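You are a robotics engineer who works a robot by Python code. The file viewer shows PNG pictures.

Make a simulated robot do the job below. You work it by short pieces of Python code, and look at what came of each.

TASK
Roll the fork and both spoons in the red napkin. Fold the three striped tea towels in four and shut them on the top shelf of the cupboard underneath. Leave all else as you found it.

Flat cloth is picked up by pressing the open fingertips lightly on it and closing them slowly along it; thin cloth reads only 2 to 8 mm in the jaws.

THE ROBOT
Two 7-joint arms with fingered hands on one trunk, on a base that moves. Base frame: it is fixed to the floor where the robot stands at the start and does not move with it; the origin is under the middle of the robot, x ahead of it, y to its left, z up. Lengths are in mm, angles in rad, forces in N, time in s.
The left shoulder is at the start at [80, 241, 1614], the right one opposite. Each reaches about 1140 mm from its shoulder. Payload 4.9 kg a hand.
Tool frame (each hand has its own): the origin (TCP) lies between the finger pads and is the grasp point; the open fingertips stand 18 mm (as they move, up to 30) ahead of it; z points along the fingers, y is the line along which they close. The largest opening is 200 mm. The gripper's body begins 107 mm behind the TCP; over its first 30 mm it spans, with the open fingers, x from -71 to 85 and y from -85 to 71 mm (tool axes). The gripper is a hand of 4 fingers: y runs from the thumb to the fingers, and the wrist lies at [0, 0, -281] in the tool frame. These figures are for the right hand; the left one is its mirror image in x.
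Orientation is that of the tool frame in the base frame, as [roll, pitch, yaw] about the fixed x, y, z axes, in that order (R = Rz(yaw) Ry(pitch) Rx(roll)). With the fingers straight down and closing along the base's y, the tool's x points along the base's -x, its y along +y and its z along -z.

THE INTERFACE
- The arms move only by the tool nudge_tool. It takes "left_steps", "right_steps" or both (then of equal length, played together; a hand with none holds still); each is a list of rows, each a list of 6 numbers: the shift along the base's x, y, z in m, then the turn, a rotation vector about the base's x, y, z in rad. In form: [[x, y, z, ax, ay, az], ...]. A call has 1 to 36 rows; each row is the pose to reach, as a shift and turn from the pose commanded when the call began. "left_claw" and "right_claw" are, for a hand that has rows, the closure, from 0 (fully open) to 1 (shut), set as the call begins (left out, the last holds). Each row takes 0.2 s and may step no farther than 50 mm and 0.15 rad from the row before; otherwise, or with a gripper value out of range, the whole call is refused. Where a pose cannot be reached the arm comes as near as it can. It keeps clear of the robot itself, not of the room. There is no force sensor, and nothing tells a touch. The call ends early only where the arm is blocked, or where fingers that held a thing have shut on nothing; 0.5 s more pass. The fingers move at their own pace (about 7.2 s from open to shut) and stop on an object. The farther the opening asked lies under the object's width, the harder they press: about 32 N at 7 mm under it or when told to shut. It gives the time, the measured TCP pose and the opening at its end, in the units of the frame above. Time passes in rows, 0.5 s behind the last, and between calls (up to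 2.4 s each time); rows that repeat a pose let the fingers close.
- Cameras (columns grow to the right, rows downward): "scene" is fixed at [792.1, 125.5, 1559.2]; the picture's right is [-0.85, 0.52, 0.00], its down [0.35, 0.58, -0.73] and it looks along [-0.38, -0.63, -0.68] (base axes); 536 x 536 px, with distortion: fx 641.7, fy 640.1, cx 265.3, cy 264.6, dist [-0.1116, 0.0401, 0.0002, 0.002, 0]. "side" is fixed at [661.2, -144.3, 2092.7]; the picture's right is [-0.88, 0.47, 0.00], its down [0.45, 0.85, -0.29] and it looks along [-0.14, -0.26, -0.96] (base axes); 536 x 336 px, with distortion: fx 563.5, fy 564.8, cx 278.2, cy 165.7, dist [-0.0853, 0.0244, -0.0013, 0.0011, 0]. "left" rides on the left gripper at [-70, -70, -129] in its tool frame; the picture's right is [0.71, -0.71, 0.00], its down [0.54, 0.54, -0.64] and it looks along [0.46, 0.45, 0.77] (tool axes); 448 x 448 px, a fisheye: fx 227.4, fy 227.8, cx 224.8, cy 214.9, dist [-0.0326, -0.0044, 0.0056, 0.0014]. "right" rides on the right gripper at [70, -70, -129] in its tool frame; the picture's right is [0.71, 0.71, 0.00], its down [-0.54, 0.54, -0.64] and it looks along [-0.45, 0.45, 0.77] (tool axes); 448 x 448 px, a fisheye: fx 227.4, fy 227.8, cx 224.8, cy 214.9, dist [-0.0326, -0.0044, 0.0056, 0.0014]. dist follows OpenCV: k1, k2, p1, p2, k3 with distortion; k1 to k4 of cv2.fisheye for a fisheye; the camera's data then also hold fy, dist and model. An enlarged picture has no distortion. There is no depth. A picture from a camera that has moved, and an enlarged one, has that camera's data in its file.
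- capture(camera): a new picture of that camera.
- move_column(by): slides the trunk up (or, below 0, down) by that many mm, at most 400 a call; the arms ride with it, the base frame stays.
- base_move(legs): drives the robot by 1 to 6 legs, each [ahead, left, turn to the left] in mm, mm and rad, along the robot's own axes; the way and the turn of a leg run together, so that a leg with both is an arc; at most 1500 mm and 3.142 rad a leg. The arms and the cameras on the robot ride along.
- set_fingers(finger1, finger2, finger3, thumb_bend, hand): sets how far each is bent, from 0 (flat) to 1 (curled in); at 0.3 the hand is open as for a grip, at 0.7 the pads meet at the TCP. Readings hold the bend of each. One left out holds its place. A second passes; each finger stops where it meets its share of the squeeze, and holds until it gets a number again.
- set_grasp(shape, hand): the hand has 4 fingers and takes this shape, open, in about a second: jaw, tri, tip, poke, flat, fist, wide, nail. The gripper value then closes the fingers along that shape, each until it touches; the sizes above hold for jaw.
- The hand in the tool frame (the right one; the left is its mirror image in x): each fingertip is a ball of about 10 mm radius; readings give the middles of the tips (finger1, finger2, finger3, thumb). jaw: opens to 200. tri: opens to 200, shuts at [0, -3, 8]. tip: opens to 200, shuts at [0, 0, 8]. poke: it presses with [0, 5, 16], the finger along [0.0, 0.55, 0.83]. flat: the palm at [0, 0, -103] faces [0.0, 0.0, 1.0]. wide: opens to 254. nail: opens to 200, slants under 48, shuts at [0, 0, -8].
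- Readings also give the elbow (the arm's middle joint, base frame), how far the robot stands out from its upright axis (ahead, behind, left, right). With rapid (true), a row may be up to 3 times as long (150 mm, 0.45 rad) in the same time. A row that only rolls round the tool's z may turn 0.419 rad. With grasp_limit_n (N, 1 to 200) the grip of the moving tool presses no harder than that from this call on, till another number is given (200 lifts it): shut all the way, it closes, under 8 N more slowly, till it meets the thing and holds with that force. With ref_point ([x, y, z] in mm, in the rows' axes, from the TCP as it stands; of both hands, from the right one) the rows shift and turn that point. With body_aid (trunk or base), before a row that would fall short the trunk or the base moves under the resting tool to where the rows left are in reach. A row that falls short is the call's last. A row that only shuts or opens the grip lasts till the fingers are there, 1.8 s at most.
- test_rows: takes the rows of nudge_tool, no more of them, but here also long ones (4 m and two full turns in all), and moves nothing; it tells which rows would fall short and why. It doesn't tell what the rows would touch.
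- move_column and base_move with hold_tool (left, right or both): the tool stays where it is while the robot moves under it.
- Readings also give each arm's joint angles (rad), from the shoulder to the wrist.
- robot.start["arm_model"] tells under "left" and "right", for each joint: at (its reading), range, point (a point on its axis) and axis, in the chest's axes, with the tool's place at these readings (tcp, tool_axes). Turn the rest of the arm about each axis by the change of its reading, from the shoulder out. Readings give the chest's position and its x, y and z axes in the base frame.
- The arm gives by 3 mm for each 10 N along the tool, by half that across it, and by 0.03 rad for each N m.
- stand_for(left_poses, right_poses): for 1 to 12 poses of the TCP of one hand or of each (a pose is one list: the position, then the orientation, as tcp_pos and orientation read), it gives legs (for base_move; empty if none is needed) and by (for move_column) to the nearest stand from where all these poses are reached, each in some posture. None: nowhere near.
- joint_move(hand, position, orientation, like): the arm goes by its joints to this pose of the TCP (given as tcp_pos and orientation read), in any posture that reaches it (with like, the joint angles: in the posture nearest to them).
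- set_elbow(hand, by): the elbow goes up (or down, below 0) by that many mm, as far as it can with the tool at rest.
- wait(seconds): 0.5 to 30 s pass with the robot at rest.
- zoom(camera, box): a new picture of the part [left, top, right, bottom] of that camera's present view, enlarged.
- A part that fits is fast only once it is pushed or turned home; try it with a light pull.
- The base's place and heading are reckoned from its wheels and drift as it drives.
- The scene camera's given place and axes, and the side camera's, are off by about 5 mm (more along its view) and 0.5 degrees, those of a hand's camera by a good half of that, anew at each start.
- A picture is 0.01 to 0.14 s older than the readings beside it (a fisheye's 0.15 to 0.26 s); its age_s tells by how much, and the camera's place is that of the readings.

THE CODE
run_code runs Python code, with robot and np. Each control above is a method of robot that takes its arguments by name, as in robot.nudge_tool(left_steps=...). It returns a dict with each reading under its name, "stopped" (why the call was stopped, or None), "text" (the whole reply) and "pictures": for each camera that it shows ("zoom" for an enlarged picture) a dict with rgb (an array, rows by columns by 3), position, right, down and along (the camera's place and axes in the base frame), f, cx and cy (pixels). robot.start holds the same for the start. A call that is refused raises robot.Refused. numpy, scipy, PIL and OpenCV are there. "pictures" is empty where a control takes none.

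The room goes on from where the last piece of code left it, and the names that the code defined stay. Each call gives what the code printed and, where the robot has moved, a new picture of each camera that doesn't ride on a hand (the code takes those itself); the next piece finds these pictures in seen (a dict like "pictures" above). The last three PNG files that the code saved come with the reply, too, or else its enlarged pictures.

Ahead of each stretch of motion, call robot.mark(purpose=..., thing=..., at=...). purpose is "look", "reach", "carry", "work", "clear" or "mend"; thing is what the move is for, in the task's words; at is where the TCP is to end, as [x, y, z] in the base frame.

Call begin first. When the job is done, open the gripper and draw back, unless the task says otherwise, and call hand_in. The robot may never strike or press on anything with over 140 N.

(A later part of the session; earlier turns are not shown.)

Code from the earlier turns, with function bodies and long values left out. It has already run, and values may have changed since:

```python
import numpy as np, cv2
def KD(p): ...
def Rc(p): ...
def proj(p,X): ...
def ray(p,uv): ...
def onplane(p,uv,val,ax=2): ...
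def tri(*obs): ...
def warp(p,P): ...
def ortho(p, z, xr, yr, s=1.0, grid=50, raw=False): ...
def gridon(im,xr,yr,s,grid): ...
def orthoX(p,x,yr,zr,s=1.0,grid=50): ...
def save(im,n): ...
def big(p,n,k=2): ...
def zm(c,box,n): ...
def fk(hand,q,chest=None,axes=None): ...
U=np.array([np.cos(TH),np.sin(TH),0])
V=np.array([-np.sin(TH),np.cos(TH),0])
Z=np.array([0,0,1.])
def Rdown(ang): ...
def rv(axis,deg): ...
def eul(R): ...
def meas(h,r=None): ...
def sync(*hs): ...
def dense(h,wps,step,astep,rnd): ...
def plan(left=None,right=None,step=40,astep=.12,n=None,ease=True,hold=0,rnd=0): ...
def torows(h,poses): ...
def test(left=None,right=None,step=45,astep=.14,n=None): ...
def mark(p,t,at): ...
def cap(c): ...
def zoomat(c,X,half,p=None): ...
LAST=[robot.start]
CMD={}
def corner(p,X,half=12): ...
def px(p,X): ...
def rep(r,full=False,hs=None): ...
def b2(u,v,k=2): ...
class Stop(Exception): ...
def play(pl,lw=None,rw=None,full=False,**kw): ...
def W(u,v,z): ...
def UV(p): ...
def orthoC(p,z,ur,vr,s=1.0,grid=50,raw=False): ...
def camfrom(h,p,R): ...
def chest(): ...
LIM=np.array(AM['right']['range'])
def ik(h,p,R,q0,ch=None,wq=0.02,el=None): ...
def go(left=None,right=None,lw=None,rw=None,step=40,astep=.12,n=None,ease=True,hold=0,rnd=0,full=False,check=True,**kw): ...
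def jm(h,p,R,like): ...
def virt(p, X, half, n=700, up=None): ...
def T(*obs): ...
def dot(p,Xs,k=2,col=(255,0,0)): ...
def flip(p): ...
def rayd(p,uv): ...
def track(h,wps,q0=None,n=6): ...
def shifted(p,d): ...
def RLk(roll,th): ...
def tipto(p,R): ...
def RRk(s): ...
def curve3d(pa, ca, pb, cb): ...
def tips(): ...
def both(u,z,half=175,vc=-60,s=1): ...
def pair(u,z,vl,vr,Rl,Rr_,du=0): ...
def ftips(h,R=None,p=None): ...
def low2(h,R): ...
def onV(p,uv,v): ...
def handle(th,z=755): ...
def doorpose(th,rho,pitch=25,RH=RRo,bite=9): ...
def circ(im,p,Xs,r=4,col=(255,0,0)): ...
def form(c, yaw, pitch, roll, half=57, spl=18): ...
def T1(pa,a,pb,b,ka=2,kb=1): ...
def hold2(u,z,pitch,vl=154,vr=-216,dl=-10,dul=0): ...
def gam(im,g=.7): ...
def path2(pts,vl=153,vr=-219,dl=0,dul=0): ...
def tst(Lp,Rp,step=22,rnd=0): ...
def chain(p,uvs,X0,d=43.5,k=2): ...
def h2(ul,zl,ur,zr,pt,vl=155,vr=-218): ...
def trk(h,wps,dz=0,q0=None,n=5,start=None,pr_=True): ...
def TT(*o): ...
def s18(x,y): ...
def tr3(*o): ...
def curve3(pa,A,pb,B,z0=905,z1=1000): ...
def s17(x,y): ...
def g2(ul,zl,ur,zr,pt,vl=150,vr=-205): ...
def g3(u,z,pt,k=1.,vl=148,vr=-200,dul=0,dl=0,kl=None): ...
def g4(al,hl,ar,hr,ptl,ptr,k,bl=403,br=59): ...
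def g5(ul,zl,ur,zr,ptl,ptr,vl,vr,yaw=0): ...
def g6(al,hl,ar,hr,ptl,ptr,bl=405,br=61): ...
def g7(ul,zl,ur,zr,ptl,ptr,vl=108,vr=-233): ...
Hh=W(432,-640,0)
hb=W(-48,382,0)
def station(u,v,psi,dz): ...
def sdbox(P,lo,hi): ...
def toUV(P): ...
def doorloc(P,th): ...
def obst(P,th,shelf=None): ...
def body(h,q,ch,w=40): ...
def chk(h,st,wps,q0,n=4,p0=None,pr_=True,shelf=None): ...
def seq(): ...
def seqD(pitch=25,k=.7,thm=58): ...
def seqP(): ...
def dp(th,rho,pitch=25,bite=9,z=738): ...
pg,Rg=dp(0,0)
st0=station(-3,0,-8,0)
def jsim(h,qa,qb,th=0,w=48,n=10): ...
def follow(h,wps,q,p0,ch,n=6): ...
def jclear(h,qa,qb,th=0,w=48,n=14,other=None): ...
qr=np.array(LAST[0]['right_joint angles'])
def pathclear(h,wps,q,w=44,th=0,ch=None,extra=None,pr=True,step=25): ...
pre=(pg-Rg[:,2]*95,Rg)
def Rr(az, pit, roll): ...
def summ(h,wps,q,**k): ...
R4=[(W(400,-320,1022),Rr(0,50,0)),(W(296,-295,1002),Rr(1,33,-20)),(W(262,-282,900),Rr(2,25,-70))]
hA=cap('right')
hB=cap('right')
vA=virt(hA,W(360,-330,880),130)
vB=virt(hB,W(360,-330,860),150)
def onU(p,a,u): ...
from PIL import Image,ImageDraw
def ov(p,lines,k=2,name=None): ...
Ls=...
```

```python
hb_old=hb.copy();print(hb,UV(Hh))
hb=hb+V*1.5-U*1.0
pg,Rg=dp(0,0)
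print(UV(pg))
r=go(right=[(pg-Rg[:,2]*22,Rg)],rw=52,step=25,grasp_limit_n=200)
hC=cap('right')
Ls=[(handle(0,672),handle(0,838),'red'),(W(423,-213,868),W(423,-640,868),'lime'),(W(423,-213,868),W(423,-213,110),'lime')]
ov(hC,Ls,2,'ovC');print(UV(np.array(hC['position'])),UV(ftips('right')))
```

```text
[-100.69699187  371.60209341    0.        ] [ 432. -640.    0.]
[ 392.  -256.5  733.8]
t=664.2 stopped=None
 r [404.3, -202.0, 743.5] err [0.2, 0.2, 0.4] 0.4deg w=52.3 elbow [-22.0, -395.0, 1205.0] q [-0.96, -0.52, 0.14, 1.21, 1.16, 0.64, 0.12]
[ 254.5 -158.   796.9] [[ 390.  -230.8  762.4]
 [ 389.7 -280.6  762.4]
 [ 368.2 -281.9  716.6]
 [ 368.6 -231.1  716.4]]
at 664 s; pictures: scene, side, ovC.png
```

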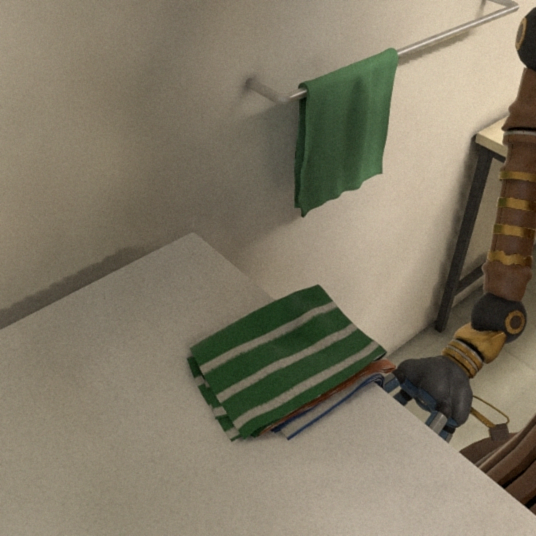

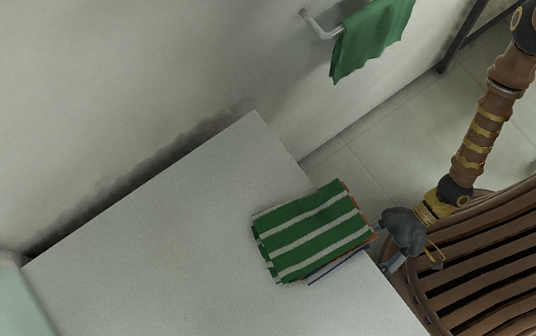

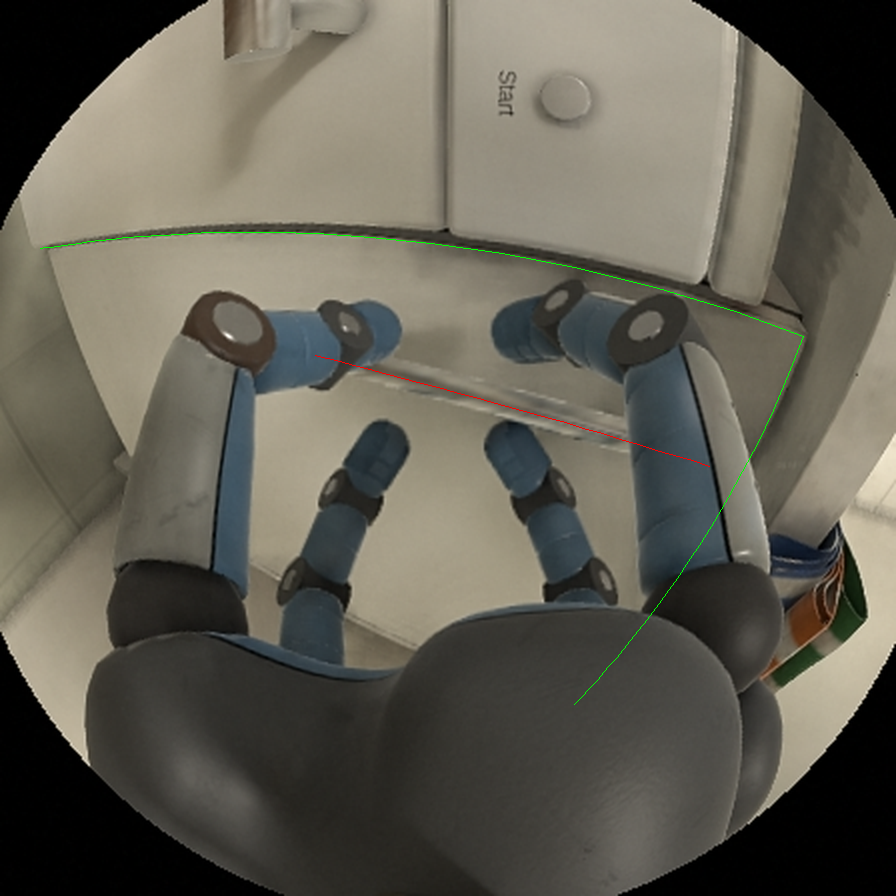

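```python
r=go(right=[(pg,Rg)],rw=48,n=2)
r=go(right=[(pg,Rg)],rw=0,n=1,hold=1,full=True,check=False)
hD=cap('right');ov(hD,Ls,2,'ovD');print(UV(ftips('right')))
```

```text
t=665.1 stopped=None
 r [423.6, -198.8, 734.4] err [-0.3, 0.6, 0.6] 0.2deg w=48.1 elbow [-8.0, -384.0, 1197.0] q [-0.98, -0.47, 0.18, 1.16, 1.13, 0.63, 0.14]
t=667.6 stopped=None
 r [424.1, -200.3, 733.0] err [0.2, -0.9, -0.8] 0.2deg w=0.6 elbow [-7.0, -382.0, 1197.0] q [-0.98, -0.47, 0.18, 1.15, 1.13, 0.63, 0.14]
    tips [[7.9, -0.1, 7.8], [0.4, 10.0, 8.2], [-9.1, -0.3, 8.6], [-1.0, -10.0, 7.3]] bend [0.7, 0.7, 0.7, 0.69]
[[ 401.4 -250.8  735.5]
 [ 402.5 -263.3  737. ]
 [ 397.  -262.7  724.1]
 [ 395.3 -250.1  723.7]]
at 668 s; pictures: scene, side, ovD.png
```

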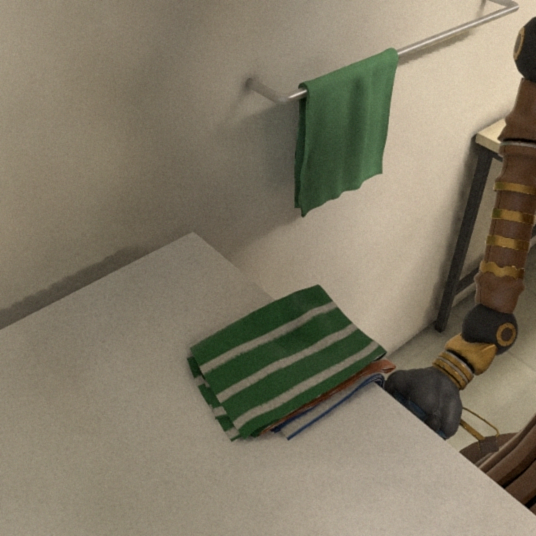

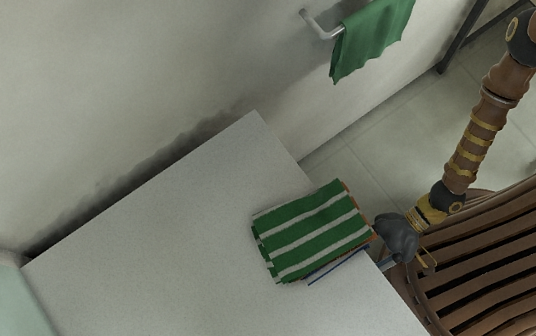

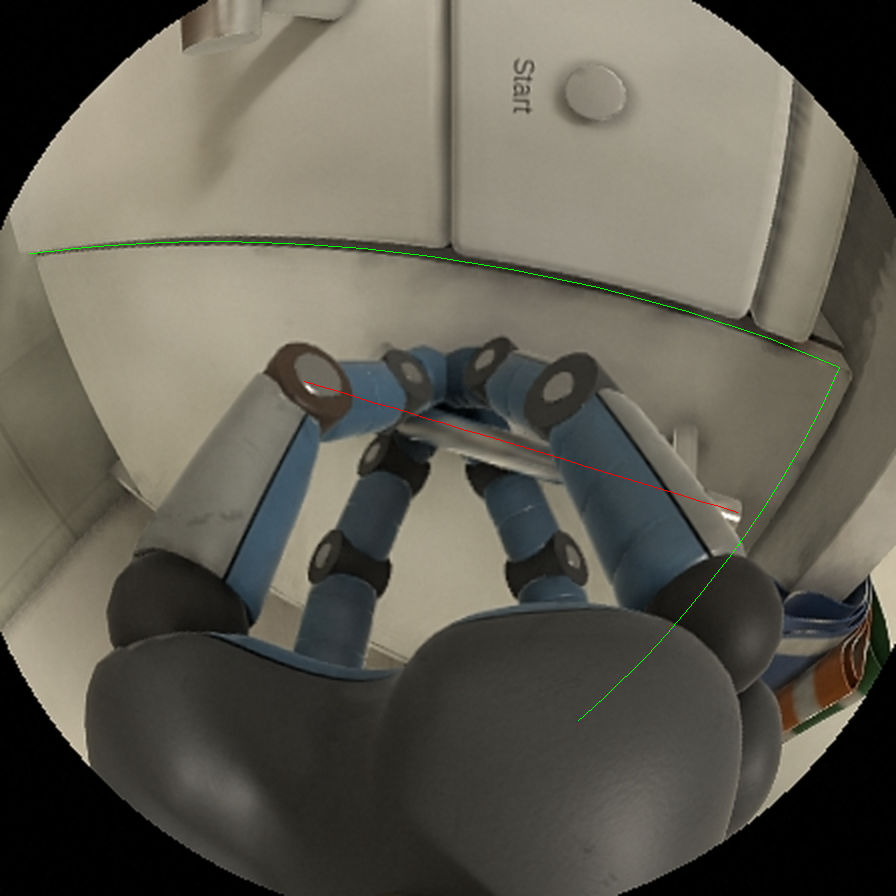

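```python
print(tst(None,[dp(t,-.72*t) for t in range(3,63,3)],30))
mark('work','cupboard door',dp(62,-.72*62)[0])
r=go(right=[dp(t,-.72*t) for t in (2,4,7)],n=5,full=True)
hE=cap('right')
def doorlines(th):
    f=lambda du,dv,z:Hh+rv(Z,th)@(U*du+V*dv)+Z*z
    return [(handle(th,672),handle(th,838),'red'),(f(-9,427,868),f(-9,0,868),'lime'),(f(-9,427,868),f(-9,427,110),'lime')]
ov(hE,doorlines(7),2,'ovE')
```

```text
every row is in reach
t=669.0 stopped=None
 r [379.8, -214.3, 733.4] err [0.7, 0.0, -0.4] 0.2deg w=0.6 elbow [-20.0, -409.0, 1209.0] q [-1.01, -0.54, 0.12, 1.17, 1.12, 0.69, 0.2]
    tips [[7.9, -0.1, 7.8], [0.0, 8.4, 7.9], [-9.1, -0.3, 8.6], [0.6, -10.4, 7.8]] bend [0.7, 0.7, 0.7, 0.69]
at 669 s; pictures: scene, side, ovE.png
```

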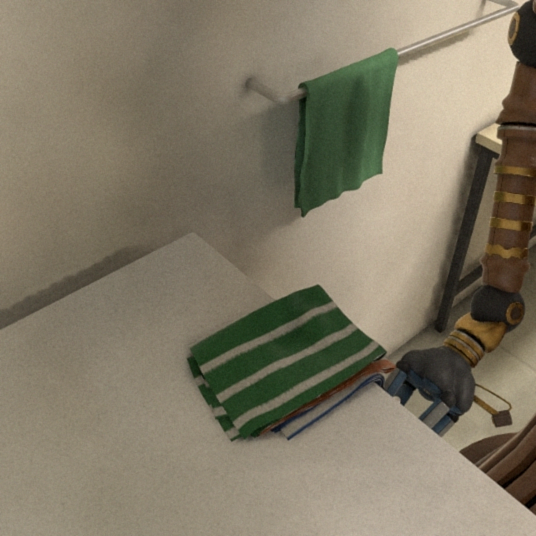

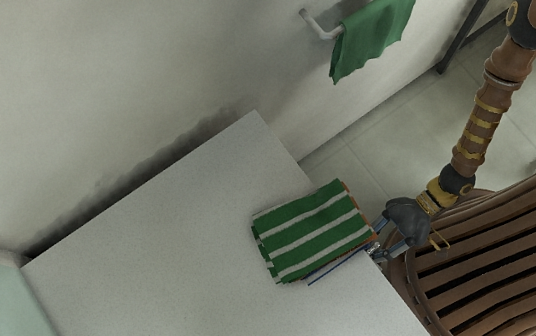

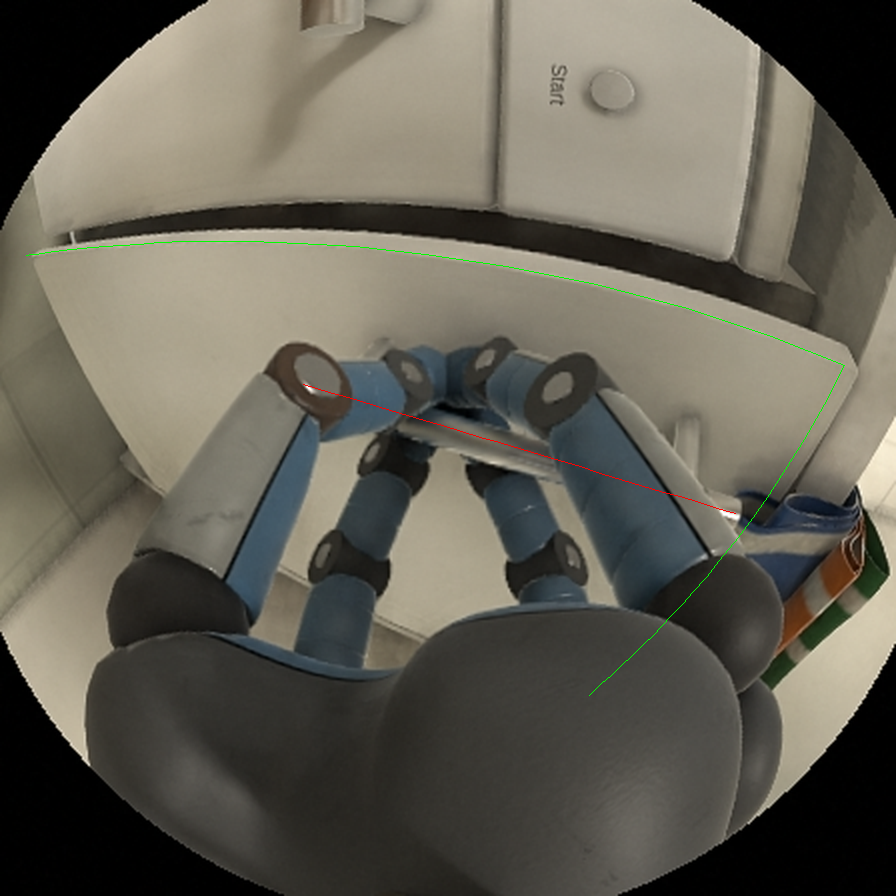

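```python
r=go(right=[dp(t,-.72*t) for t in (10,13,16)],n=7,full=True)
hF=cap('right');ov(hF,doorlines(16),2,'ovF')
z=zoomat('scene',W(380,-350,900),130)
```

```text
t=670.7 stopped=None
 r [324.6, -241.6, 734.1] err [-0.3, -0.3, 0.3] 0.4deg w=1.1 elbow [-34.0, -439.0, 1227.0] q [-1.03, -0.63, 0.06, 1.17, 1.08, 0.77, 0.28]
    tips [[9.2, -0.3, 7.9], [-0.3, 10.5, 7.9], [-9.1, -0.3, 8.6], [-0.1, -11.3, 8.2]] bend [0.7, 0.7, 0.7, 0.69]
at 671 s; pictures: scene, side, ovF.png
```

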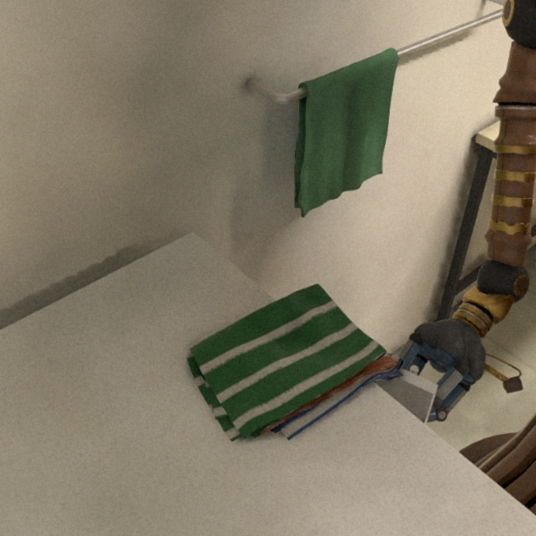

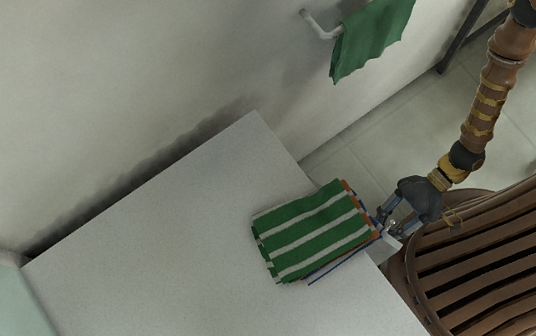

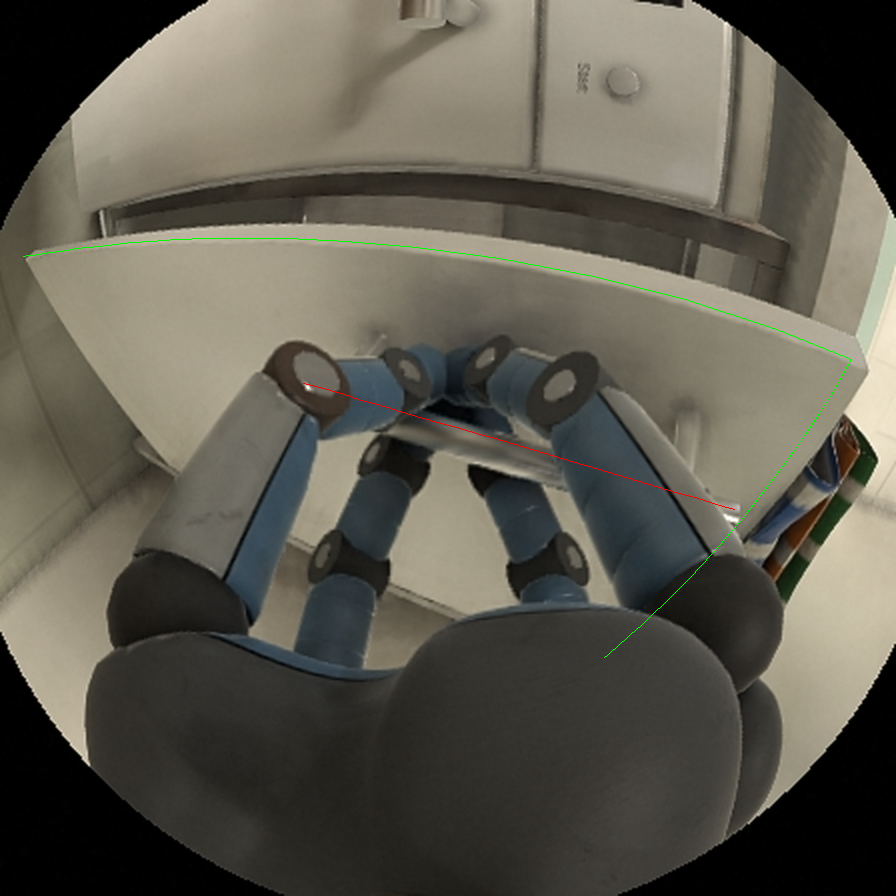

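```python
r=go(right=[dp(t,-.72*t) for t in range(19,43,3)]+[dp(42,-.72*42)],n=12,full=True)
hG=cap('right');ov(hG,doorlines(42),2,'ovG');print(UV(np.array(hG['position'])))
```

```text
t=674.2 stopped=None
 r [199.6, -361.4, 733.6] err [-0.5, 0.2, -0.2] 0.2deg w=0.2 elbow [-42.0, -496.0, 1265.0] q [-1.13, -0.77, -0.06, 0.98, 0.93, 1.03, 0.57]
    tips [[9.2, -0.3, 7.9], [-0.2, 11.4, 8.4], [-9.1, -0.3, 8.6], [-0.1, -11.3, 8.2]] bend [0.7, 0.7, 0.7, 0.7]
[  12.5 -312.6  787.3]
at 674 s; pictures: scene, side, ovG.png
```

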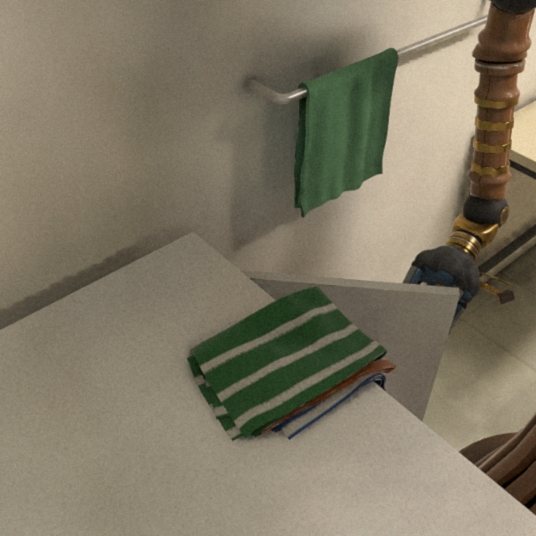

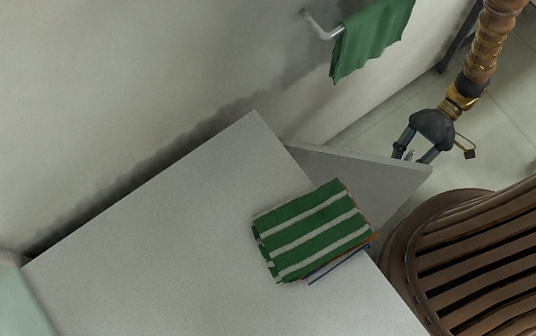

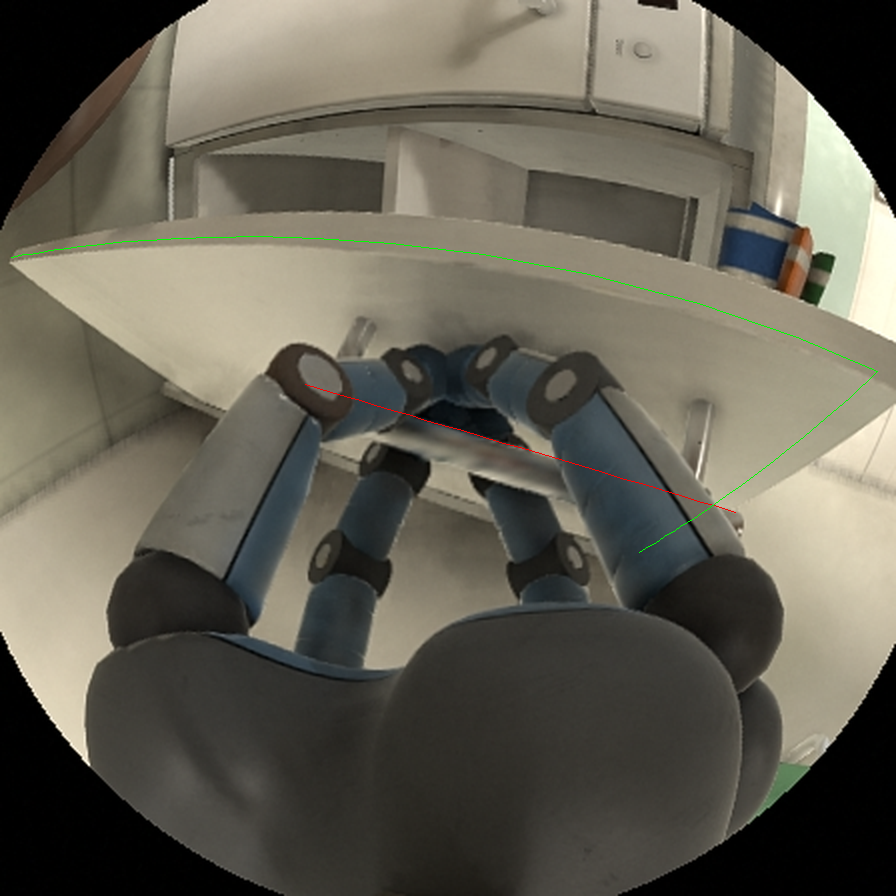

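```python
sc=cap('scene');sd=cap('side')
def ray(p,uv):
    X=onplane(p,uv,0.0) if False else None
for nm,p,pts in [('scene',sc,[(459,289),(459,294),(247,272),(252,279)]),('side',sd,[(432,166),(431,172),(285,145)])]:
    print(nm,[UV(onplane(p,a,872)).round() for a in pts])
vG=virt(hG,W(560,-330,600),380,n=900);save(vG['rgb'],'vG')
vF=virt(hF,W(560,-400,600),380,n=900);save(vF['rgb'],'vF')
```

```text
Traceback (most recent call last):
  File "code280", line 6, in <module>
    print(nm,[UV(onplane(p,a,872)).round() for a in pts])
                 ~~~~~~~^^^^^^^^^
TypeError: 'NoneType' object is not subscriptable
at 674 s; pictures: none, as the robot has not moved
```

```python
import dis
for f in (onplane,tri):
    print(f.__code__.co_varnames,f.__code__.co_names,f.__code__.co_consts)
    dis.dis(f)
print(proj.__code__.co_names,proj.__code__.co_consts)
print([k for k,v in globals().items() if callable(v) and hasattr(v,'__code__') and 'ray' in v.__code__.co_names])
print({k:(v if k!='rgb' else None) for k,v in hG.items()});print({k:(v if k!='rgb' else None) for k,v in sc.items()})
```

```text
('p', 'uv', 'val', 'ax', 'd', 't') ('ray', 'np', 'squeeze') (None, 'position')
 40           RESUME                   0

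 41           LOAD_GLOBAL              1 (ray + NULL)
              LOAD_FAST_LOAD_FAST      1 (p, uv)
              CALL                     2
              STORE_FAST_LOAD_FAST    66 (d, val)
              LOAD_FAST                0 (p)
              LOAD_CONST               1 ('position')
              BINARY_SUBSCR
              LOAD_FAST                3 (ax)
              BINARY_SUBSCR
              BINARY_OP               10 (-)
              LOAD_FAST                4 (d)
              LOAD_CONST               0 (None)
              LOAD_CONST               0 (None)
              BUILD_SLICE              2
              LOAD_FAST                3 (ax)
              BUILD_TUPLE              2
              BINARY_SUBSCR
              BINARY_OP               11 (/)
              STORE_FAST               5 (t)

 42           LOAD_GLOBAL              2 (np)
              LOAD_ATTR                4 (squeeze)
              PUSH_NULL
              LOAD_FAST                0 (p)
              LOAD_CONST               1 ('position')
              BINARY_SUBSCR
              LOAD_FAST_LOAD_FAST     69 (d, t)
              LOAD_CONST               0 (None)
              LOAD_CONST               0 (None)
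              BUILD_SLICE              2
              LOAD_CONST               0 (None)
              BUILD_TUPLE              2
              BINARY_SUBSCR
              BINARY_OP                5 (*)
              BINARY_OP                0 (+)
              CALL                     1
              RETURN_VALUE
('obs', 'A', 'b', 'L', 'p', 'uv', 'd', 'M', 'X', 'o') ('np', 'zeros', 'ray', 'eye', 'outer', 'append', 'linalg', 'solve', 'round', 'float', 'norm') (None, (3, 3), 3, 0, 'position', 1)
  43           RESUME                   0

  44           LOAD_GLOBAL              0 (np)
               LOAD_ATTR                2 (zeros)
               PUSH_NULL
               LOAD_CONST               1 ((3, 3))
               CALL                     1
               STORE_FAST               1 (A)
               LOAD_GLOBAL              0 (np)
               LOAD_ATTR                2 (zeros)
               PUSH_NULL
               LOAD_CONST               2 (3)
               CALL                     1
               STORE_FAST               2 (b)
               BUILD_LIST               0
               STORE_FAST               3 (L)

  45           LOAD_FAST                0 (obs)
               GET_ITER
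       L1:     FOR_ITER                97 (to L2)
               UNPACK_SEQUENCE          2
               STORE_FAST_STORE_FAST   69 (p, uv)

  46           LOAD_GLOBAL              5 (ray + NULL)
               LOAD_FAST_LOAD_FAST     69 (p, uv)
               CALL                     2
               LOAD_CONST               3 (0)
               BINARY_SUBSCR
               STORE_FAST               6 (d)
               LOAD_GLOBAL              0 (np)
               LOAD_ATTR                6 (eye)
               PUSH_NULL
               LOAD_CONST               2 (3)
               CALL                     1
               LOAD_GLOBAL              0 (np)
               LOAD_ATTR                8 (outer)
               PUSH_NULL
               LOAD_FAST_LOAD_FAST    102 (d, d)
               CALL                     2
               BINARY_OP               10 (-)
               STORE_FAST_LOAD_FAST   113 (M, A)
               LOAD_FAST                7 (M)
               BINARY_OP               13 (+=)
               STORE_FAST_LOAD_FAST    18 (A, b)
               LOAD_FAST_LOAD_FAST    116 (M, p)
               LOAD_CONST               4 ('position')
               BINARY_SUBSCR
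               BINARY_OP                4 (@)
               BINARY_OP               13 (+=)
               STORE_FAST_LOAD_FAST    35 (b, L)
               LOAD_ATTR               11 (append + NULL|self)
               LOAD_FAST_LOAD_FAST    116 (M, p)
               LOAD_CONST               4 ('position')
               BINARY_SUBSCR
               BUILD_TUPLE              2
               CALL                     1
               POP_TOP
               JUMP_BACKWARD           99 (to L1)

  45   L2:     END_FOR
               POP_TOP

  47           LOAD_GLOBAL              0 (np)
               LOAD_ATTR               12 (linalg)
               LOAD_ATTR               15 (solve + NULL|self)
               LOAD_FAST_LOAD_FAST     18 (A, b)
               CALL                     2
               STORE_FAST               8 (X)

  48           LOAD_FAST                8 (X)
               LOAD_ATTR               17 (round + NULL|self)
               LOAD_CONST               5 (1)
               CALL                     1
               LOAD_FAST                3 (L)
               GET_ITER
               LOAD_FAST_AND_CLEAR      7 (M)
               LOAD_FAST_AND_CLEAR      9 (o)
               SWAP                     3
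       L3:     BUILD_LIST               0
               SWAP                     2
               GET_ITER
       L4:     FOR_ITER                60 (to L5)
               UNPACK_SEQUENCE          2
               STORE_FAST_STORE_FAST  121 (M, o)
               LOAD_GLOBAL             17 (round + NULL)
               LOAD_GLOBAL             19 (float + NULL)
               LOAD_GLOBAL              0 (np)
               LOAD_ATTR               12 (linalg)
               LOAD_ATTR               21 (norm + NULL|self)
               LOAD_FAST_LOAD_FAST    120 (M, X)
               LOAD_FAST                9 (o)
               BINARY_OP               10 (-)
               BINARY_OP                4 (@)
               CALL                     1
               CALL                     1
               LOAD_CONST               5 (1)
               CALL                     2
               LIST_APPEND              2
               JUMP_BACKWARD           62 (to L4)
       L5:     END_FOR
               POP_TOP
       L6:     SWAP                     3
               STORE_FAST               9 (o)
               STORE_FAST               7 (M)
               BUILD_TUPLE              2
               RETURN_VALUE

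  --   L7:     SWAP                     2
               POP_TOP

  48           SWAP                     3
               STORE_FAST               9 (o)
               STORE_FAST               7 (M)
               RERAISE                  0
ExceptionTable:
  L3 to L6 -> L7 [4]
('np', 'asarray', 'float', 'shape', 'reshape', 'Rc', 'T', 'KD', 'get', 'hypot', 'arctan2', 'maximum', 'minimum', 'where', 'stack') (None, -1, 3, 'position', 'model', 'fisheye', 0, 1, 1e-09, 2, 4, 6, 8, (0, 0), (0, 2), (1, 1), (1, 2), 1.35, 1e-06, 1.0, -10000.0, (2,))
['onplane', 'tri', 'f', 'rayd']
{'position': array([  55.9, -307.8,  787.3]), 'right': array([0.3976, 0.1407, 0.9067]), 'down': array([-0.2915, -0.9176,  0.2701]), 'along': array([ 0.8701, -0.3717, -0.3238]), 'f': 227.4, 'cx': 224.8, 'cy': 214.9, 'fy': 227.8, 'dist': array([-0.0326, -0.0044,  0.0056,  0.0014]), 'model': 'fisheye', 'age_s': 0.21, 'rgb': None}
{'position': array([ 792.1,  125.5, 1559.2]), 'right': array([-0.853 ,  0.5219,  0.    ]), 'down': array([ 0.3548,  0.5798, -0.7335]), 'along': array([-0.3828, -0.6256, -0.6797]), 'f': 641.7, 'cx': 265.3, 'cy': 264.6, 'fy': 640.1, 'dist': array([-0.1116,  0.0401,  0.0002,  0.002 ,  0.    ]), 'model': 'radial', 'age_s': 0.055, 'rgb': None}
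at 674 s; pictures: none, as the robot has not moved
```

```python
import cv2
def ray(p,uv):
    uv=np.asarray(uv,float).reshape(-1,1,2)
    K=np.array([[p['f'],0,p['cx']],[0,p.get('fy',p['f']),p['cy']],[0,0,1.]])
    D=p.get('dist',None)
    if p.get('model')=='fisheye':
        x=(uv[:,0,0]-K[0,2])/K[0,0];y=(uv[:,0,1]-K[1,2])/K[1,1];td=np.hypot(x,y);t=td.copy();k=np.asarray(D,float)
        for _ in range(20): t=td/(1+k[0]*t**2+k[1]*t**4+k[2]*t**6+k[3]*t**8)
        s=np.sin(t)/np.maximum(td,1e-9);d=np.stack([x*s,y*s,np.cos(t)],-1)
    else:
        n_=cv2.undistortPoints(uv,K,np.asarray(D,float) if D is not None else np.zeros(5)).reshape(-1,2);d=np.c_[n_,np.ones(len(n_))]
    d=d@np.array([p['right'],p['down'],p['along']],float)
    return d/np.linalg.norm(d,axis=1,keepdims=True)
sc=cap('scene');sd=cap('side')
for p,X in ((sc,W(400,-400,900)),(sd,W(300,-500,870)),(hG,W(450,-250,500)),(vA,W(360,-300,850))):
    print(UV(onplane(p,np.ravel(proj(p,X))[:2],X[2])))
for nm,p,pts in [('scene',sc,[(459,289),(459,294),(247,272),(252,279)]),('side',sd,[(432,166),(431,172),(285,145)])]:
    print(nm,[UV(onplane(p,a,872)).round() for a in pts])
vG=virt(hG,W(560,-330,600),380,n=900);save(vG['rgb'],'vG')
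vF=virt(hF,W(560,-400,600),380,n=900);save(vF['rgb'],'vF')
```

```text
[ 400. -400.  900.]
[ 300. -500.  870.]
[ 450.1 -250.   500. ]
[ 360. -300.  850.]
scene [array([ 137., -328.,  872.]), array([ 146., -322.,  872.]), array([ 363., -563.,  872.]), array([ 367., -546.,  872.])]
side [array([ 135., -328.,  872.]), array([ 146., -318.,  872.]), array([ 376., -565.,  872.])]
at 674 s; pictures: vG.png, vF.png
```

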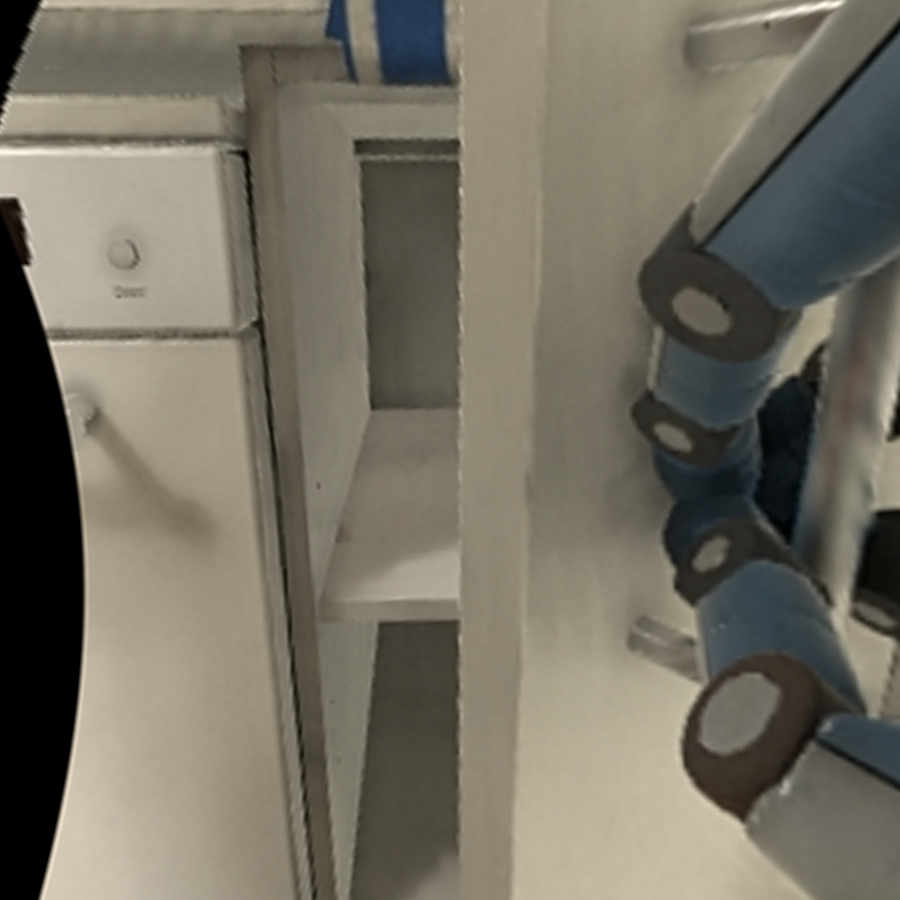

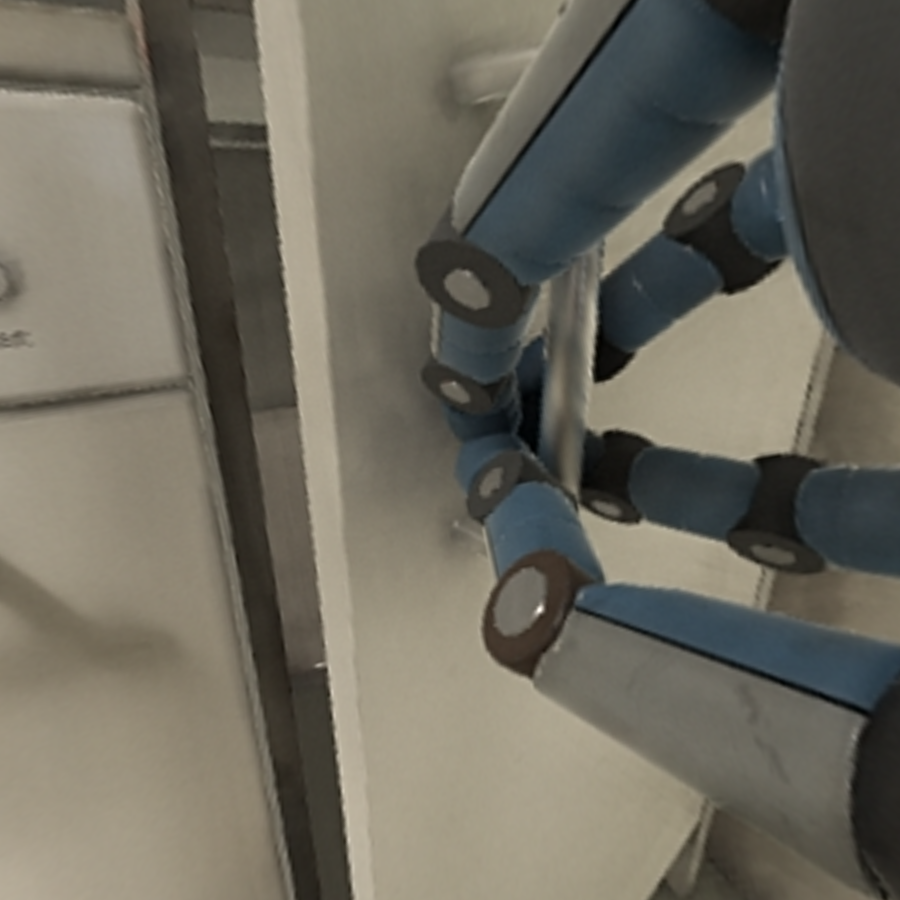

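```python
def lineV(*obs):
    A=[];b=[]
    for p,a in obs:
        d=ray(p,a)[0];c=np.array(p['position']);n_=np.array([d[2],-(d@U)]);n_/=np.linalg.norm(n_);A.append(n_);b.append(n_@[c@U,c[2]])
    return np.linalg.lstsq(np.array(A),np.array(b),rcond=None)[0].round(1)
print(UV(np.array(hF['position'])))
print('shelf front top',lineV((vG,(400,600)),(vF,(298,670))))
print('shelf back',lineV((vG,(410,410)),(vF,(270,410))))
for u in (441,455,470): print(u,onU(vG,(322,601),u),onU(vG,(322,622),u),onU(vG,(458,600),u))
for u in (940,965,985): print(u,onU(vG,(371,410),u),onU(vG,(357,142),u))
print('carcass top front',onU(vG,(245,46),441),onU(vG,(277,82),441),onU(vG,(300,430),441),onU(vG,(274,430),441))
f=lambda th,du,dv,z:UV(Hh+rv(Z,th)@(U*du+V*dv)+Z*z)
print(f(42,-9,427,872),f(42,9,427,872),f(42,-9,100,872),f(42,9,100,872))
```

```text
[ 163.3 -195.2  788.4]
shelf front top [457.4 518.3]
shelf back [1000.3  513. ]
441 [ 441.  -235.3  528.4] [ 441.  -234.3  511.2] [ 441.  -331.9  527.4]
455 [ 455.  -232.8  520. ] [ 455.  -231.7  502.2] [ 455.  -332.6  518.9]
470 [ 470.  -230.1  510.9] [ 470.  -229.   492.5] [ 470.  -333.2  509.8]
940 [ 940.  -231.6  530.3] [ 940.  -227.2  873.3]
965 [ 965.  -229.5  523.3] [ 965.  -224.9  875.6]
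985 [ 985.  -227.7  517.8] [ 985.  -223.   877.5]
carcass top front [ 441.  -214.3  874.8] [ 441.  -230.3  857.4] [ 441.  -228.7  655.5] [ 441.  -212.   655.7]
[ 139.6 -328.7  872. ] [ 153.  -316.7  872. ] [ 358.4 -571.7  872. ] [ 371.8 -559.7  872. ]
at 674 s; pictures: none, as the robot has not moved
```

```python
qr=np.array(LAST[0]['right_joint angles'])
for nm,rf in (('A',lambda t:-.72*t),('B',lambda t:-30.24-(t-42)*.95)):
    print(nm);wp=[(*dp(t,rf(t)),t,2) for t in (48,54,58,62,65,68)]
    q1,_=chk('right',st0,wp,qr,p0=CMD['right'])
    print(tst(None,[w[:2] for w in wp],30))
print(LIM)
```

```text
A
0 [ 123 -418  734] th 48 q [-1.17 -0.78 -0.08  0.88  0.9   1.11  0.66] e0/0 el [-105 -488 1267] door:17 rail:78 rtowel:110
1 [ 102 -452  734] th 54 q [-1.19 -0.76 -0.1   0.75  0.88  1.2   0.75] e0/0 el [ -98 -488 1264] door:14 rail:61 rtowel:75
2 [  89 -476  734] th 58 q [-1.2  -0.74 -0.12  0.63  0.86  1.26  0.82] e0/0 el [ -92 -482 1257] door:13 rail:51 rtowel:52
3 [  79 -500  734] th 62 q [-1.21 -0.69 -0.14  0.46  0.84  1.35  0.91] e0/0 el [ -82 -466 1244] door:11 rtowel:30 rail:48
4 [  72 -520  734] th 65 q [-1.19 -0.59 -0.16  0.19  0.82  1.45  1.03] e1/0 el [ -67 -429 1219] door:8 rtowel:15 wall:59
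5 [  67 -539  734] th 68 q [-1.21 -0.61 -0.16  0.19  0.82  1.45  1.04] e7/1 el [ -68 -438 1224] rtowel:2 door:3 wall:40
right hand would fall short: row 7, 8 (row 7: the arm is stretched; short by 9.0 mm and 0.0 rad; the last pose is in reach with the trunk moved by -100.0 mm; with body_aid the robot looks for a place from which the rows are in reach)
B
0 [ 123 -418  734] th 48 q [-1.15 -0.78 -0.08  0.89  0.91  1.11  0.65] e0/0 el [-109 -485 1267] door:17 rail:82 rtowel:112
1 [ 102 -452  734] th 54 q [-1.16 -0.77 -0.1   0.78  0.9   1.18  0.74] e0/0 el [-105 -485 1265] door:13 rail:67 rtowel:79
2 [  90 -476  734] th 58 q [-1.17 -0.75 -0.11  0.68  0.89  1.24  0.8 ] e0/0 el [-101 -480 1260] door:10 rtowel:56 rail:59
3 [  79 -501  734] th 62 q [-1.17 -0.72 -0.12  0.55  0.88  1.3   0.87] e0/0 el [ -94 -471 1251] door:8 rtowel:35 rail:53
4 [  72 -520  734] th 65 q [-1.17 -0.67 -0.13  0.4   0.87  1.36  0.95] e0/0 el [ -86 -455 1239] door:6 rtowel:22 rail:55
5 [  67 -540  734] th 68 q [-1.16 -0.59 -0.14  0.19  0.86  1.44  1.05] e2/0 el [ -72 -427 1220] door:3 rtowel:12 wall:61
every row is in reach
[[-1.8675   1.8675 ]
 [-1.15192  2.16421]
 [-2.56563  2.56563]
 [ 0.03491  2.56563]
 [-2.86234  2.86234]
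 [-2.00713  2.00713]
 [-3.00197  3.00197]]
at 674 s; pictures: scene, side
```

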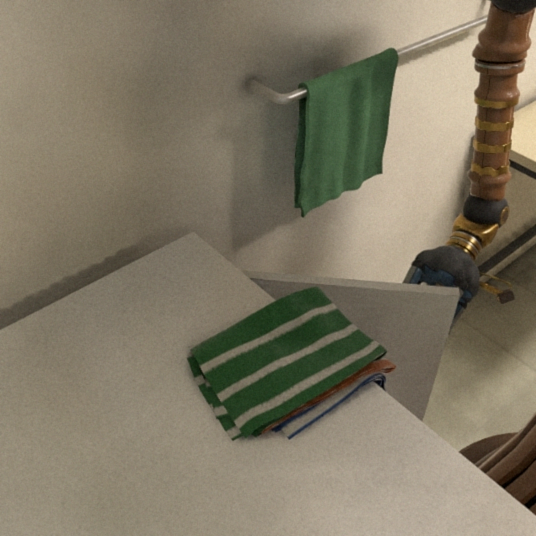

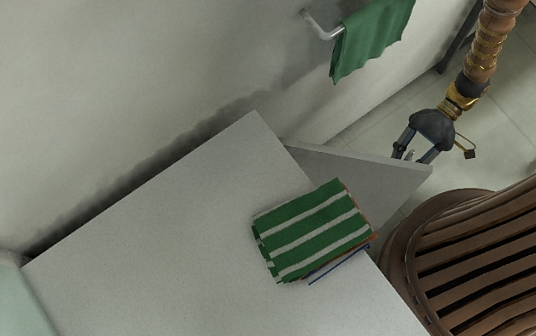

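```python
TH=62
q1,_=chk('right',st0,[(*dp(t,-.72*t),t,2) for t in (48,54,58,TH)],qr,p0=CMD['right'],pr_=False)
pH,RH_=dp(TH,-.72*TH)
def clear2(h,wps,q,p0,dz=0,w=44,th=62,step=30,every=2,stack=True,pr=True):
    ch=station(0,0,0,dz)[0];old=CMD[h];CMD[h]=p0
    try: pl=plan(None,wps,step,.12,None,False,0,0)[h]
    finally: CMD[h]=old
    worst={}
    for i,(p,R) in enumerate(pl):
        q,e,ea,pts=ik(h,p,R,q,ch=ch)
        P,r_,pts=body(h,q,ch,w)
        tp=np.array([p+R@np.r_[np.array(d)*(w/2+10),8] for d in ([1,0],[0,1],[-1,0],[0,-1])]);P=np.vstack([P,tp]);r_=np.r_[r_,[10]*4]
        o=obst(P,th,518);o['ceil']=sdbox(toUV(P),[441,-630,855],[993,-228,872])
        if stack: o['stack']=sdbox(toUV(P),[325,-450,845],[580,-270,945])
        mm={k:float((v-r_).min()) for k,v in o.items()}
        for k,v in mm.items(): worst[k]=min(worst.get(k,1e9),v)
        m=sorted(mm.items(),key=lambda x:x[1])[:3]
        if pr and (i%every==every-1 or i==len(pl)-1): print(i,UV(p).round().astype(int),'q',q.round(2),'e%.0f'%e,'el',UV(pts[3]).round().astype(int),'wr',UV(pts[5]).round().astype(int),' '.join('%s:%d'%x for x in m))
    print('  worst',[(k,int(v)) for k,v in sorted(worst.items(),key=lambda x:x[1])[:5]])
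    return q,pl[-1]
P1=[(pH-RH_[:,2]*50,RH_),(W(5,-440,775),Rr(12,24,-90)),(W(30,-380,800),Rr(5,20,-90)),(W(160,-362,860),Rr(-3,12,-90)),(W(270,-358,895),Rr(-5,5,-90))]
q2,p2=clear2('right',P1,q1,(pH,RH_),w=60)
P2=[(W(360,-362,912),Rr(-5,5,-90)),(W(335,-362,990),Rr(-5,5,-90)),(W(270,-375,1075),Rr(-10,3,-90))]
q3,p3=clear2('right',P2,q2,p2,w=15,stack=False)
for dz in (-250,-320,-380):
    print('dz',dz)
    p4=(p3[0]+Z*dz,p3[1])
    P3=[(W(290,-395,745),Rr(-12,0,-90)),(W(520,-410,745),Rr(-10,0,-90)),(W(750,-415,740),Rr(-8,0,-90)),(W(650,-412,630),Rr(-8,15,-90)),(W(550,-410,550),Rr(-8,35,-90)),(W(400,-390,575),Rr(-8,35,-90))]
    clear2('right',P3,q3,p4,dz=dz,w=15,stack=False,every=4)
```

```text
1 [  33 -507  757] q [-0.91 -0.64 -0.24  0.19  0.79  1.53  1.  ] e1 el [ -71 -415 1231] wr [-210 -580  877] door:17 rtowel:35 rail:66
3 [  11 -455  771] q [-0.86 -0.82 -0.24  0.65  0.81  1.38  0.78] e0 el [-123 -458 1281] wr [-238 -513  886] door:24 rail:76 rtowel:87
5 [  20 -405  790] q [-0.77 -0.88 -0.24  0.87  0.83  1.32  0.65] e0 el [-155 -454 1299] wr [-239 -441  893] door:6 rail:114 rtowel:136
7 [  56 -376  812] q [-0.73 -0.91 -0.21  1.05  0.86  1.27  0.56] e0 el [-170 -451 1309] wr [-210 -392  901] door:10 rail:137 rtowel:165
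9 [ 108 -369  836] q [-0.73 -0.93 -0.16  1.2   0.89  1.22  0.49] e0 el [-174 -455 1316] wr [-163 -370  910] door:-2 rail:145 rtowel:174
11 [ 160 -362  860] q [-0.71 -0.93 -0.11  1.32  0.92  1.17  0.42] e0 el [-175 -452 1315] wr [-114 -348  918] door:20 stack:139 rail:156
13 [ 215 -360  878] q [-0.73 -0.9  -0.04  1.38  0.93  1.14  0.39] e0 el [-164 -452 1305] wr [ -62 -341  919] door:20 stack:85 top:142
15 [ 270 -358  895] q [-0.74 -0.86  0.02  1.42  0.94  1.11  0.36] e0 el [-149 -449 1292] wr [  -9 -334  920] stack:32 door:50 top:89
  worst [('door', -2), ('rtowel', 23), ('stack', 32), ('rail', 62), ('wall', 74)]
1 [ 325 -360  905] q [-0.77 -0.84  0.1   1.48  0.97  1.01  0.32] e0 el [-134 -453 1284] wr [  47 -336  930] top:37 door:56 ceil:99
3 [ 354 -362  932] q [-0.77 -0.86  0.15  1.58  1.    0.93  0.27] e0 el [-138 -459 1291] wr [  75 -338  956] top:11 door:71 ceil:82
5 [ 336 -362  986] q [-0.73 -0.97  0.13  1.76  1.02  0.88  0.2 ] e0 el [-173 -471 1328] wr [  58 -338 1010] top:62 door:110 ceil:129
7 [ 304 -368 1031] q [-0.67 -1.07  0.09  1.88  1.03  0.91  0.17] e0 el [-209 -470 1363] wr [  26 -332 1050] top:117 door:132 rail:181
9 [ 270 -375 1075] q [-0.38 -1.15  0.11  1.99  0.76  0.77  0.34] e0 el [-280 -388 1394] wr [  -6 -326 1090] door:161 top:172 rtowel:192
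  worst [('top', 11), ('door', 56), ('ceil', 74), ('dish', 111), ('sideL', 138)]
dz -250
3 [ 323 -397  745] q [-0.44 -0.92  0.17  1.71  0.75  0.85  0.4 ] e0 el [-216 -386 1062] wr [  48 -340  745] door:33 top:113 ceil:135
7 [ 441 -405  745] q [-0.51 -0.75  0.31  1.68  0.78  0.66  0.36] e0 el [-153 -383 1009] wr [ 166 -353  745] door:12 dish:62 ceil:63
11 [ 559 -411  744] q [-0.63 -0.55  0.5   1.58  0.77  0.51  0.36] e0 el [ -70 -373  963] wr [ 283 -364  744] door:6 sideL:38 ceil:43
15 [ 678 -413  742] q [-0.93 -0.34  0.86  1.4   0.64  0.41  0.45] e0 el [  33 -356  934] wr [ 400 -371  742] door:25 sideL:43 ceil:46
19 [ 719 -414  706] q [-1.21 -0.28  1.15  1.26  0.59  0.34  0.5 ] e0 el [  80 -350  930] wr [ 442 -375  729] top:37 door:42 sideL:45
23 [ 638 -412  620] q [-0.85 -0.33  0.8   1.3   0.7   0.2   0.39] e0 el [  27 -345  932] wr [ 373 -374  704] door:28 sideL:43 shelf:62
27 [ 545 -409  551] q [-0.32 -0.35  0.48  1.41  0.58 -0.17  0.35] e0 el [ -25 -294  932] wr [ 317 -377  712] shelf:8 sideL:43 door:53
31 [ 429 -394  570] q [-0.19 -0.59  0.32  1.61  0.58 -0.1   0.39] e0 el [-130 -292  971] wr [ 201 -362  731] shelf:30 door:40 dish:57
32 [ 400 -390  575] q [-0.18 -0.65  0.3   1.64  0.59 -0.07  0.4 ] e0 el [-153 -293  985] wr [ 172 -358  736] door:35 shelf:50 dish:69
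  worst [('door', 1), ('shelf', 8), ('top', 23), ('ceil', 35), ('sideL', 38)]
dz -320
3 [ 379 -401  745] q [-0.41 -0.94  0.25  1.92  0.82  0.64  0.3 ] e0 el [-224 -382  998] wr [ 103 -346  745] door:21 top:80 dish:99
7 [ 497 -408  745] q [-0.46 -0.72  0.39  1.86  0.86  0.44  0.24] e0 el [-149 -369  932] wr [ 221 -359  745] door:8 ceil:54 dish:58
11 [ 616 -412  743] q [-0.58 -0.48  0.58  1.73  0.83  0.29  0.24] e0 el [ -52 -353  881] wr [ 339 -367  743] door:13 sideL:40 ceil:45
15 [ 735 -415  740] q [-1.04 -0.28  1.06  1.51  0.69  0.21  0.35] e0 el [  60 -344  859] wr [ 457 -375  740] door:25 sideL:45 top:46
19 [ 680 -413  664] q [-0.72 -0.3   0.77  1.52  0.75  0.09  0.26] e0 el [  21 -329  859] wr [ 407 -374  714] door:36 sideL:44 dish:67
23 [ 593 -411  584] q [-0.21 -0.35  0.43  1.61  0.59 -0.21  0.31] e0 el [ -30 -279  861] wr [ 344 -376  709] shelf:35 sideL:44 door:65
27 [ 487 -402  560] q [-0.07 -0.52  0.32  1.75  0.5  -0.32  0.4 ] e0 el [-106 -264  887] wr [ 259 -370  722] shelf:17 sideL:53 door:56
30 [ 400 -390  575] q [-0.06 -0.72  0.28  1.87  0.53 -0.23  0.41] e0 el [-182 -266  931] wr [ 172 -358  736] door:41 shelf:50 dish:69
  worst [('shelf', 8), ('door', 8), ('sideL', 38), ('ceil', 43), ('top', 46)]
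dz -380
3 [ 351 -399  745] q [-0.24 -1.04  0.24  2.1   0.65  0.52  0.42] e0 el [-271 -333  972] wr [  76 -343  745] door:31 top:94 ceil:116
7 [ 469 -407  745] q [-0.25 -0.78  0.34  2.06  0.68  0.28  0.36] e0 el [-194 -321  889] wr [ 193 -356  745] door:29 ceil:55 dish:56
11 [ 588 -412  744] q [-0.3  -0.51  0.44  1.93  0.67  0.11  0.33] e0 el [ -92 -310  826] wr [ 311 -366  744] door:39 sideL:39 ceil:44
15 [ 706 -414  741] q [-0.6  -0.27  0.74  1.74  0.63  0.04  0.34] e0 el [  22 -312  795] wr [ 428 -373  741] sideL:44 ceil:47 door:51
19 [ 700 -414  685] q [-0.52 -0.26  0.68  1.69  0.57 -0.06  0.38] e0 el [  22 -302  794] wr [ 424 -375  722] sideL:44 door:59 dish:67
23 [ 615 -411  602] q [-0.22 -0.36  0.44  1.76  0.44 -0.26  0.48] e0 el [ -35 -282  803] wr [ 358 -375  707] sideL:43 shelf:48 door:63
27 [ 516 -406  556] q [-0.11 -0.51  0.36  1.88  0.36 -0.46  0.57] e0 el [-100 -272  824] wr [ 288 -374  717] shelf:12 sideL:43 door:55
31 [ 400 -390  575] q [-0.07 -0.78  0.3   2.04  0.39 -0.34  0.58] e0 el [-203 -269  888] wr [ 172 -358  736] door:40 shelf:50 dish:69
  worst [('shelf', 8), ('door', 28), ('sideL', 38), ('ceil', 43), ('dish', 55)]
at 674 s; pictures: none, as the robot has not moved
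```

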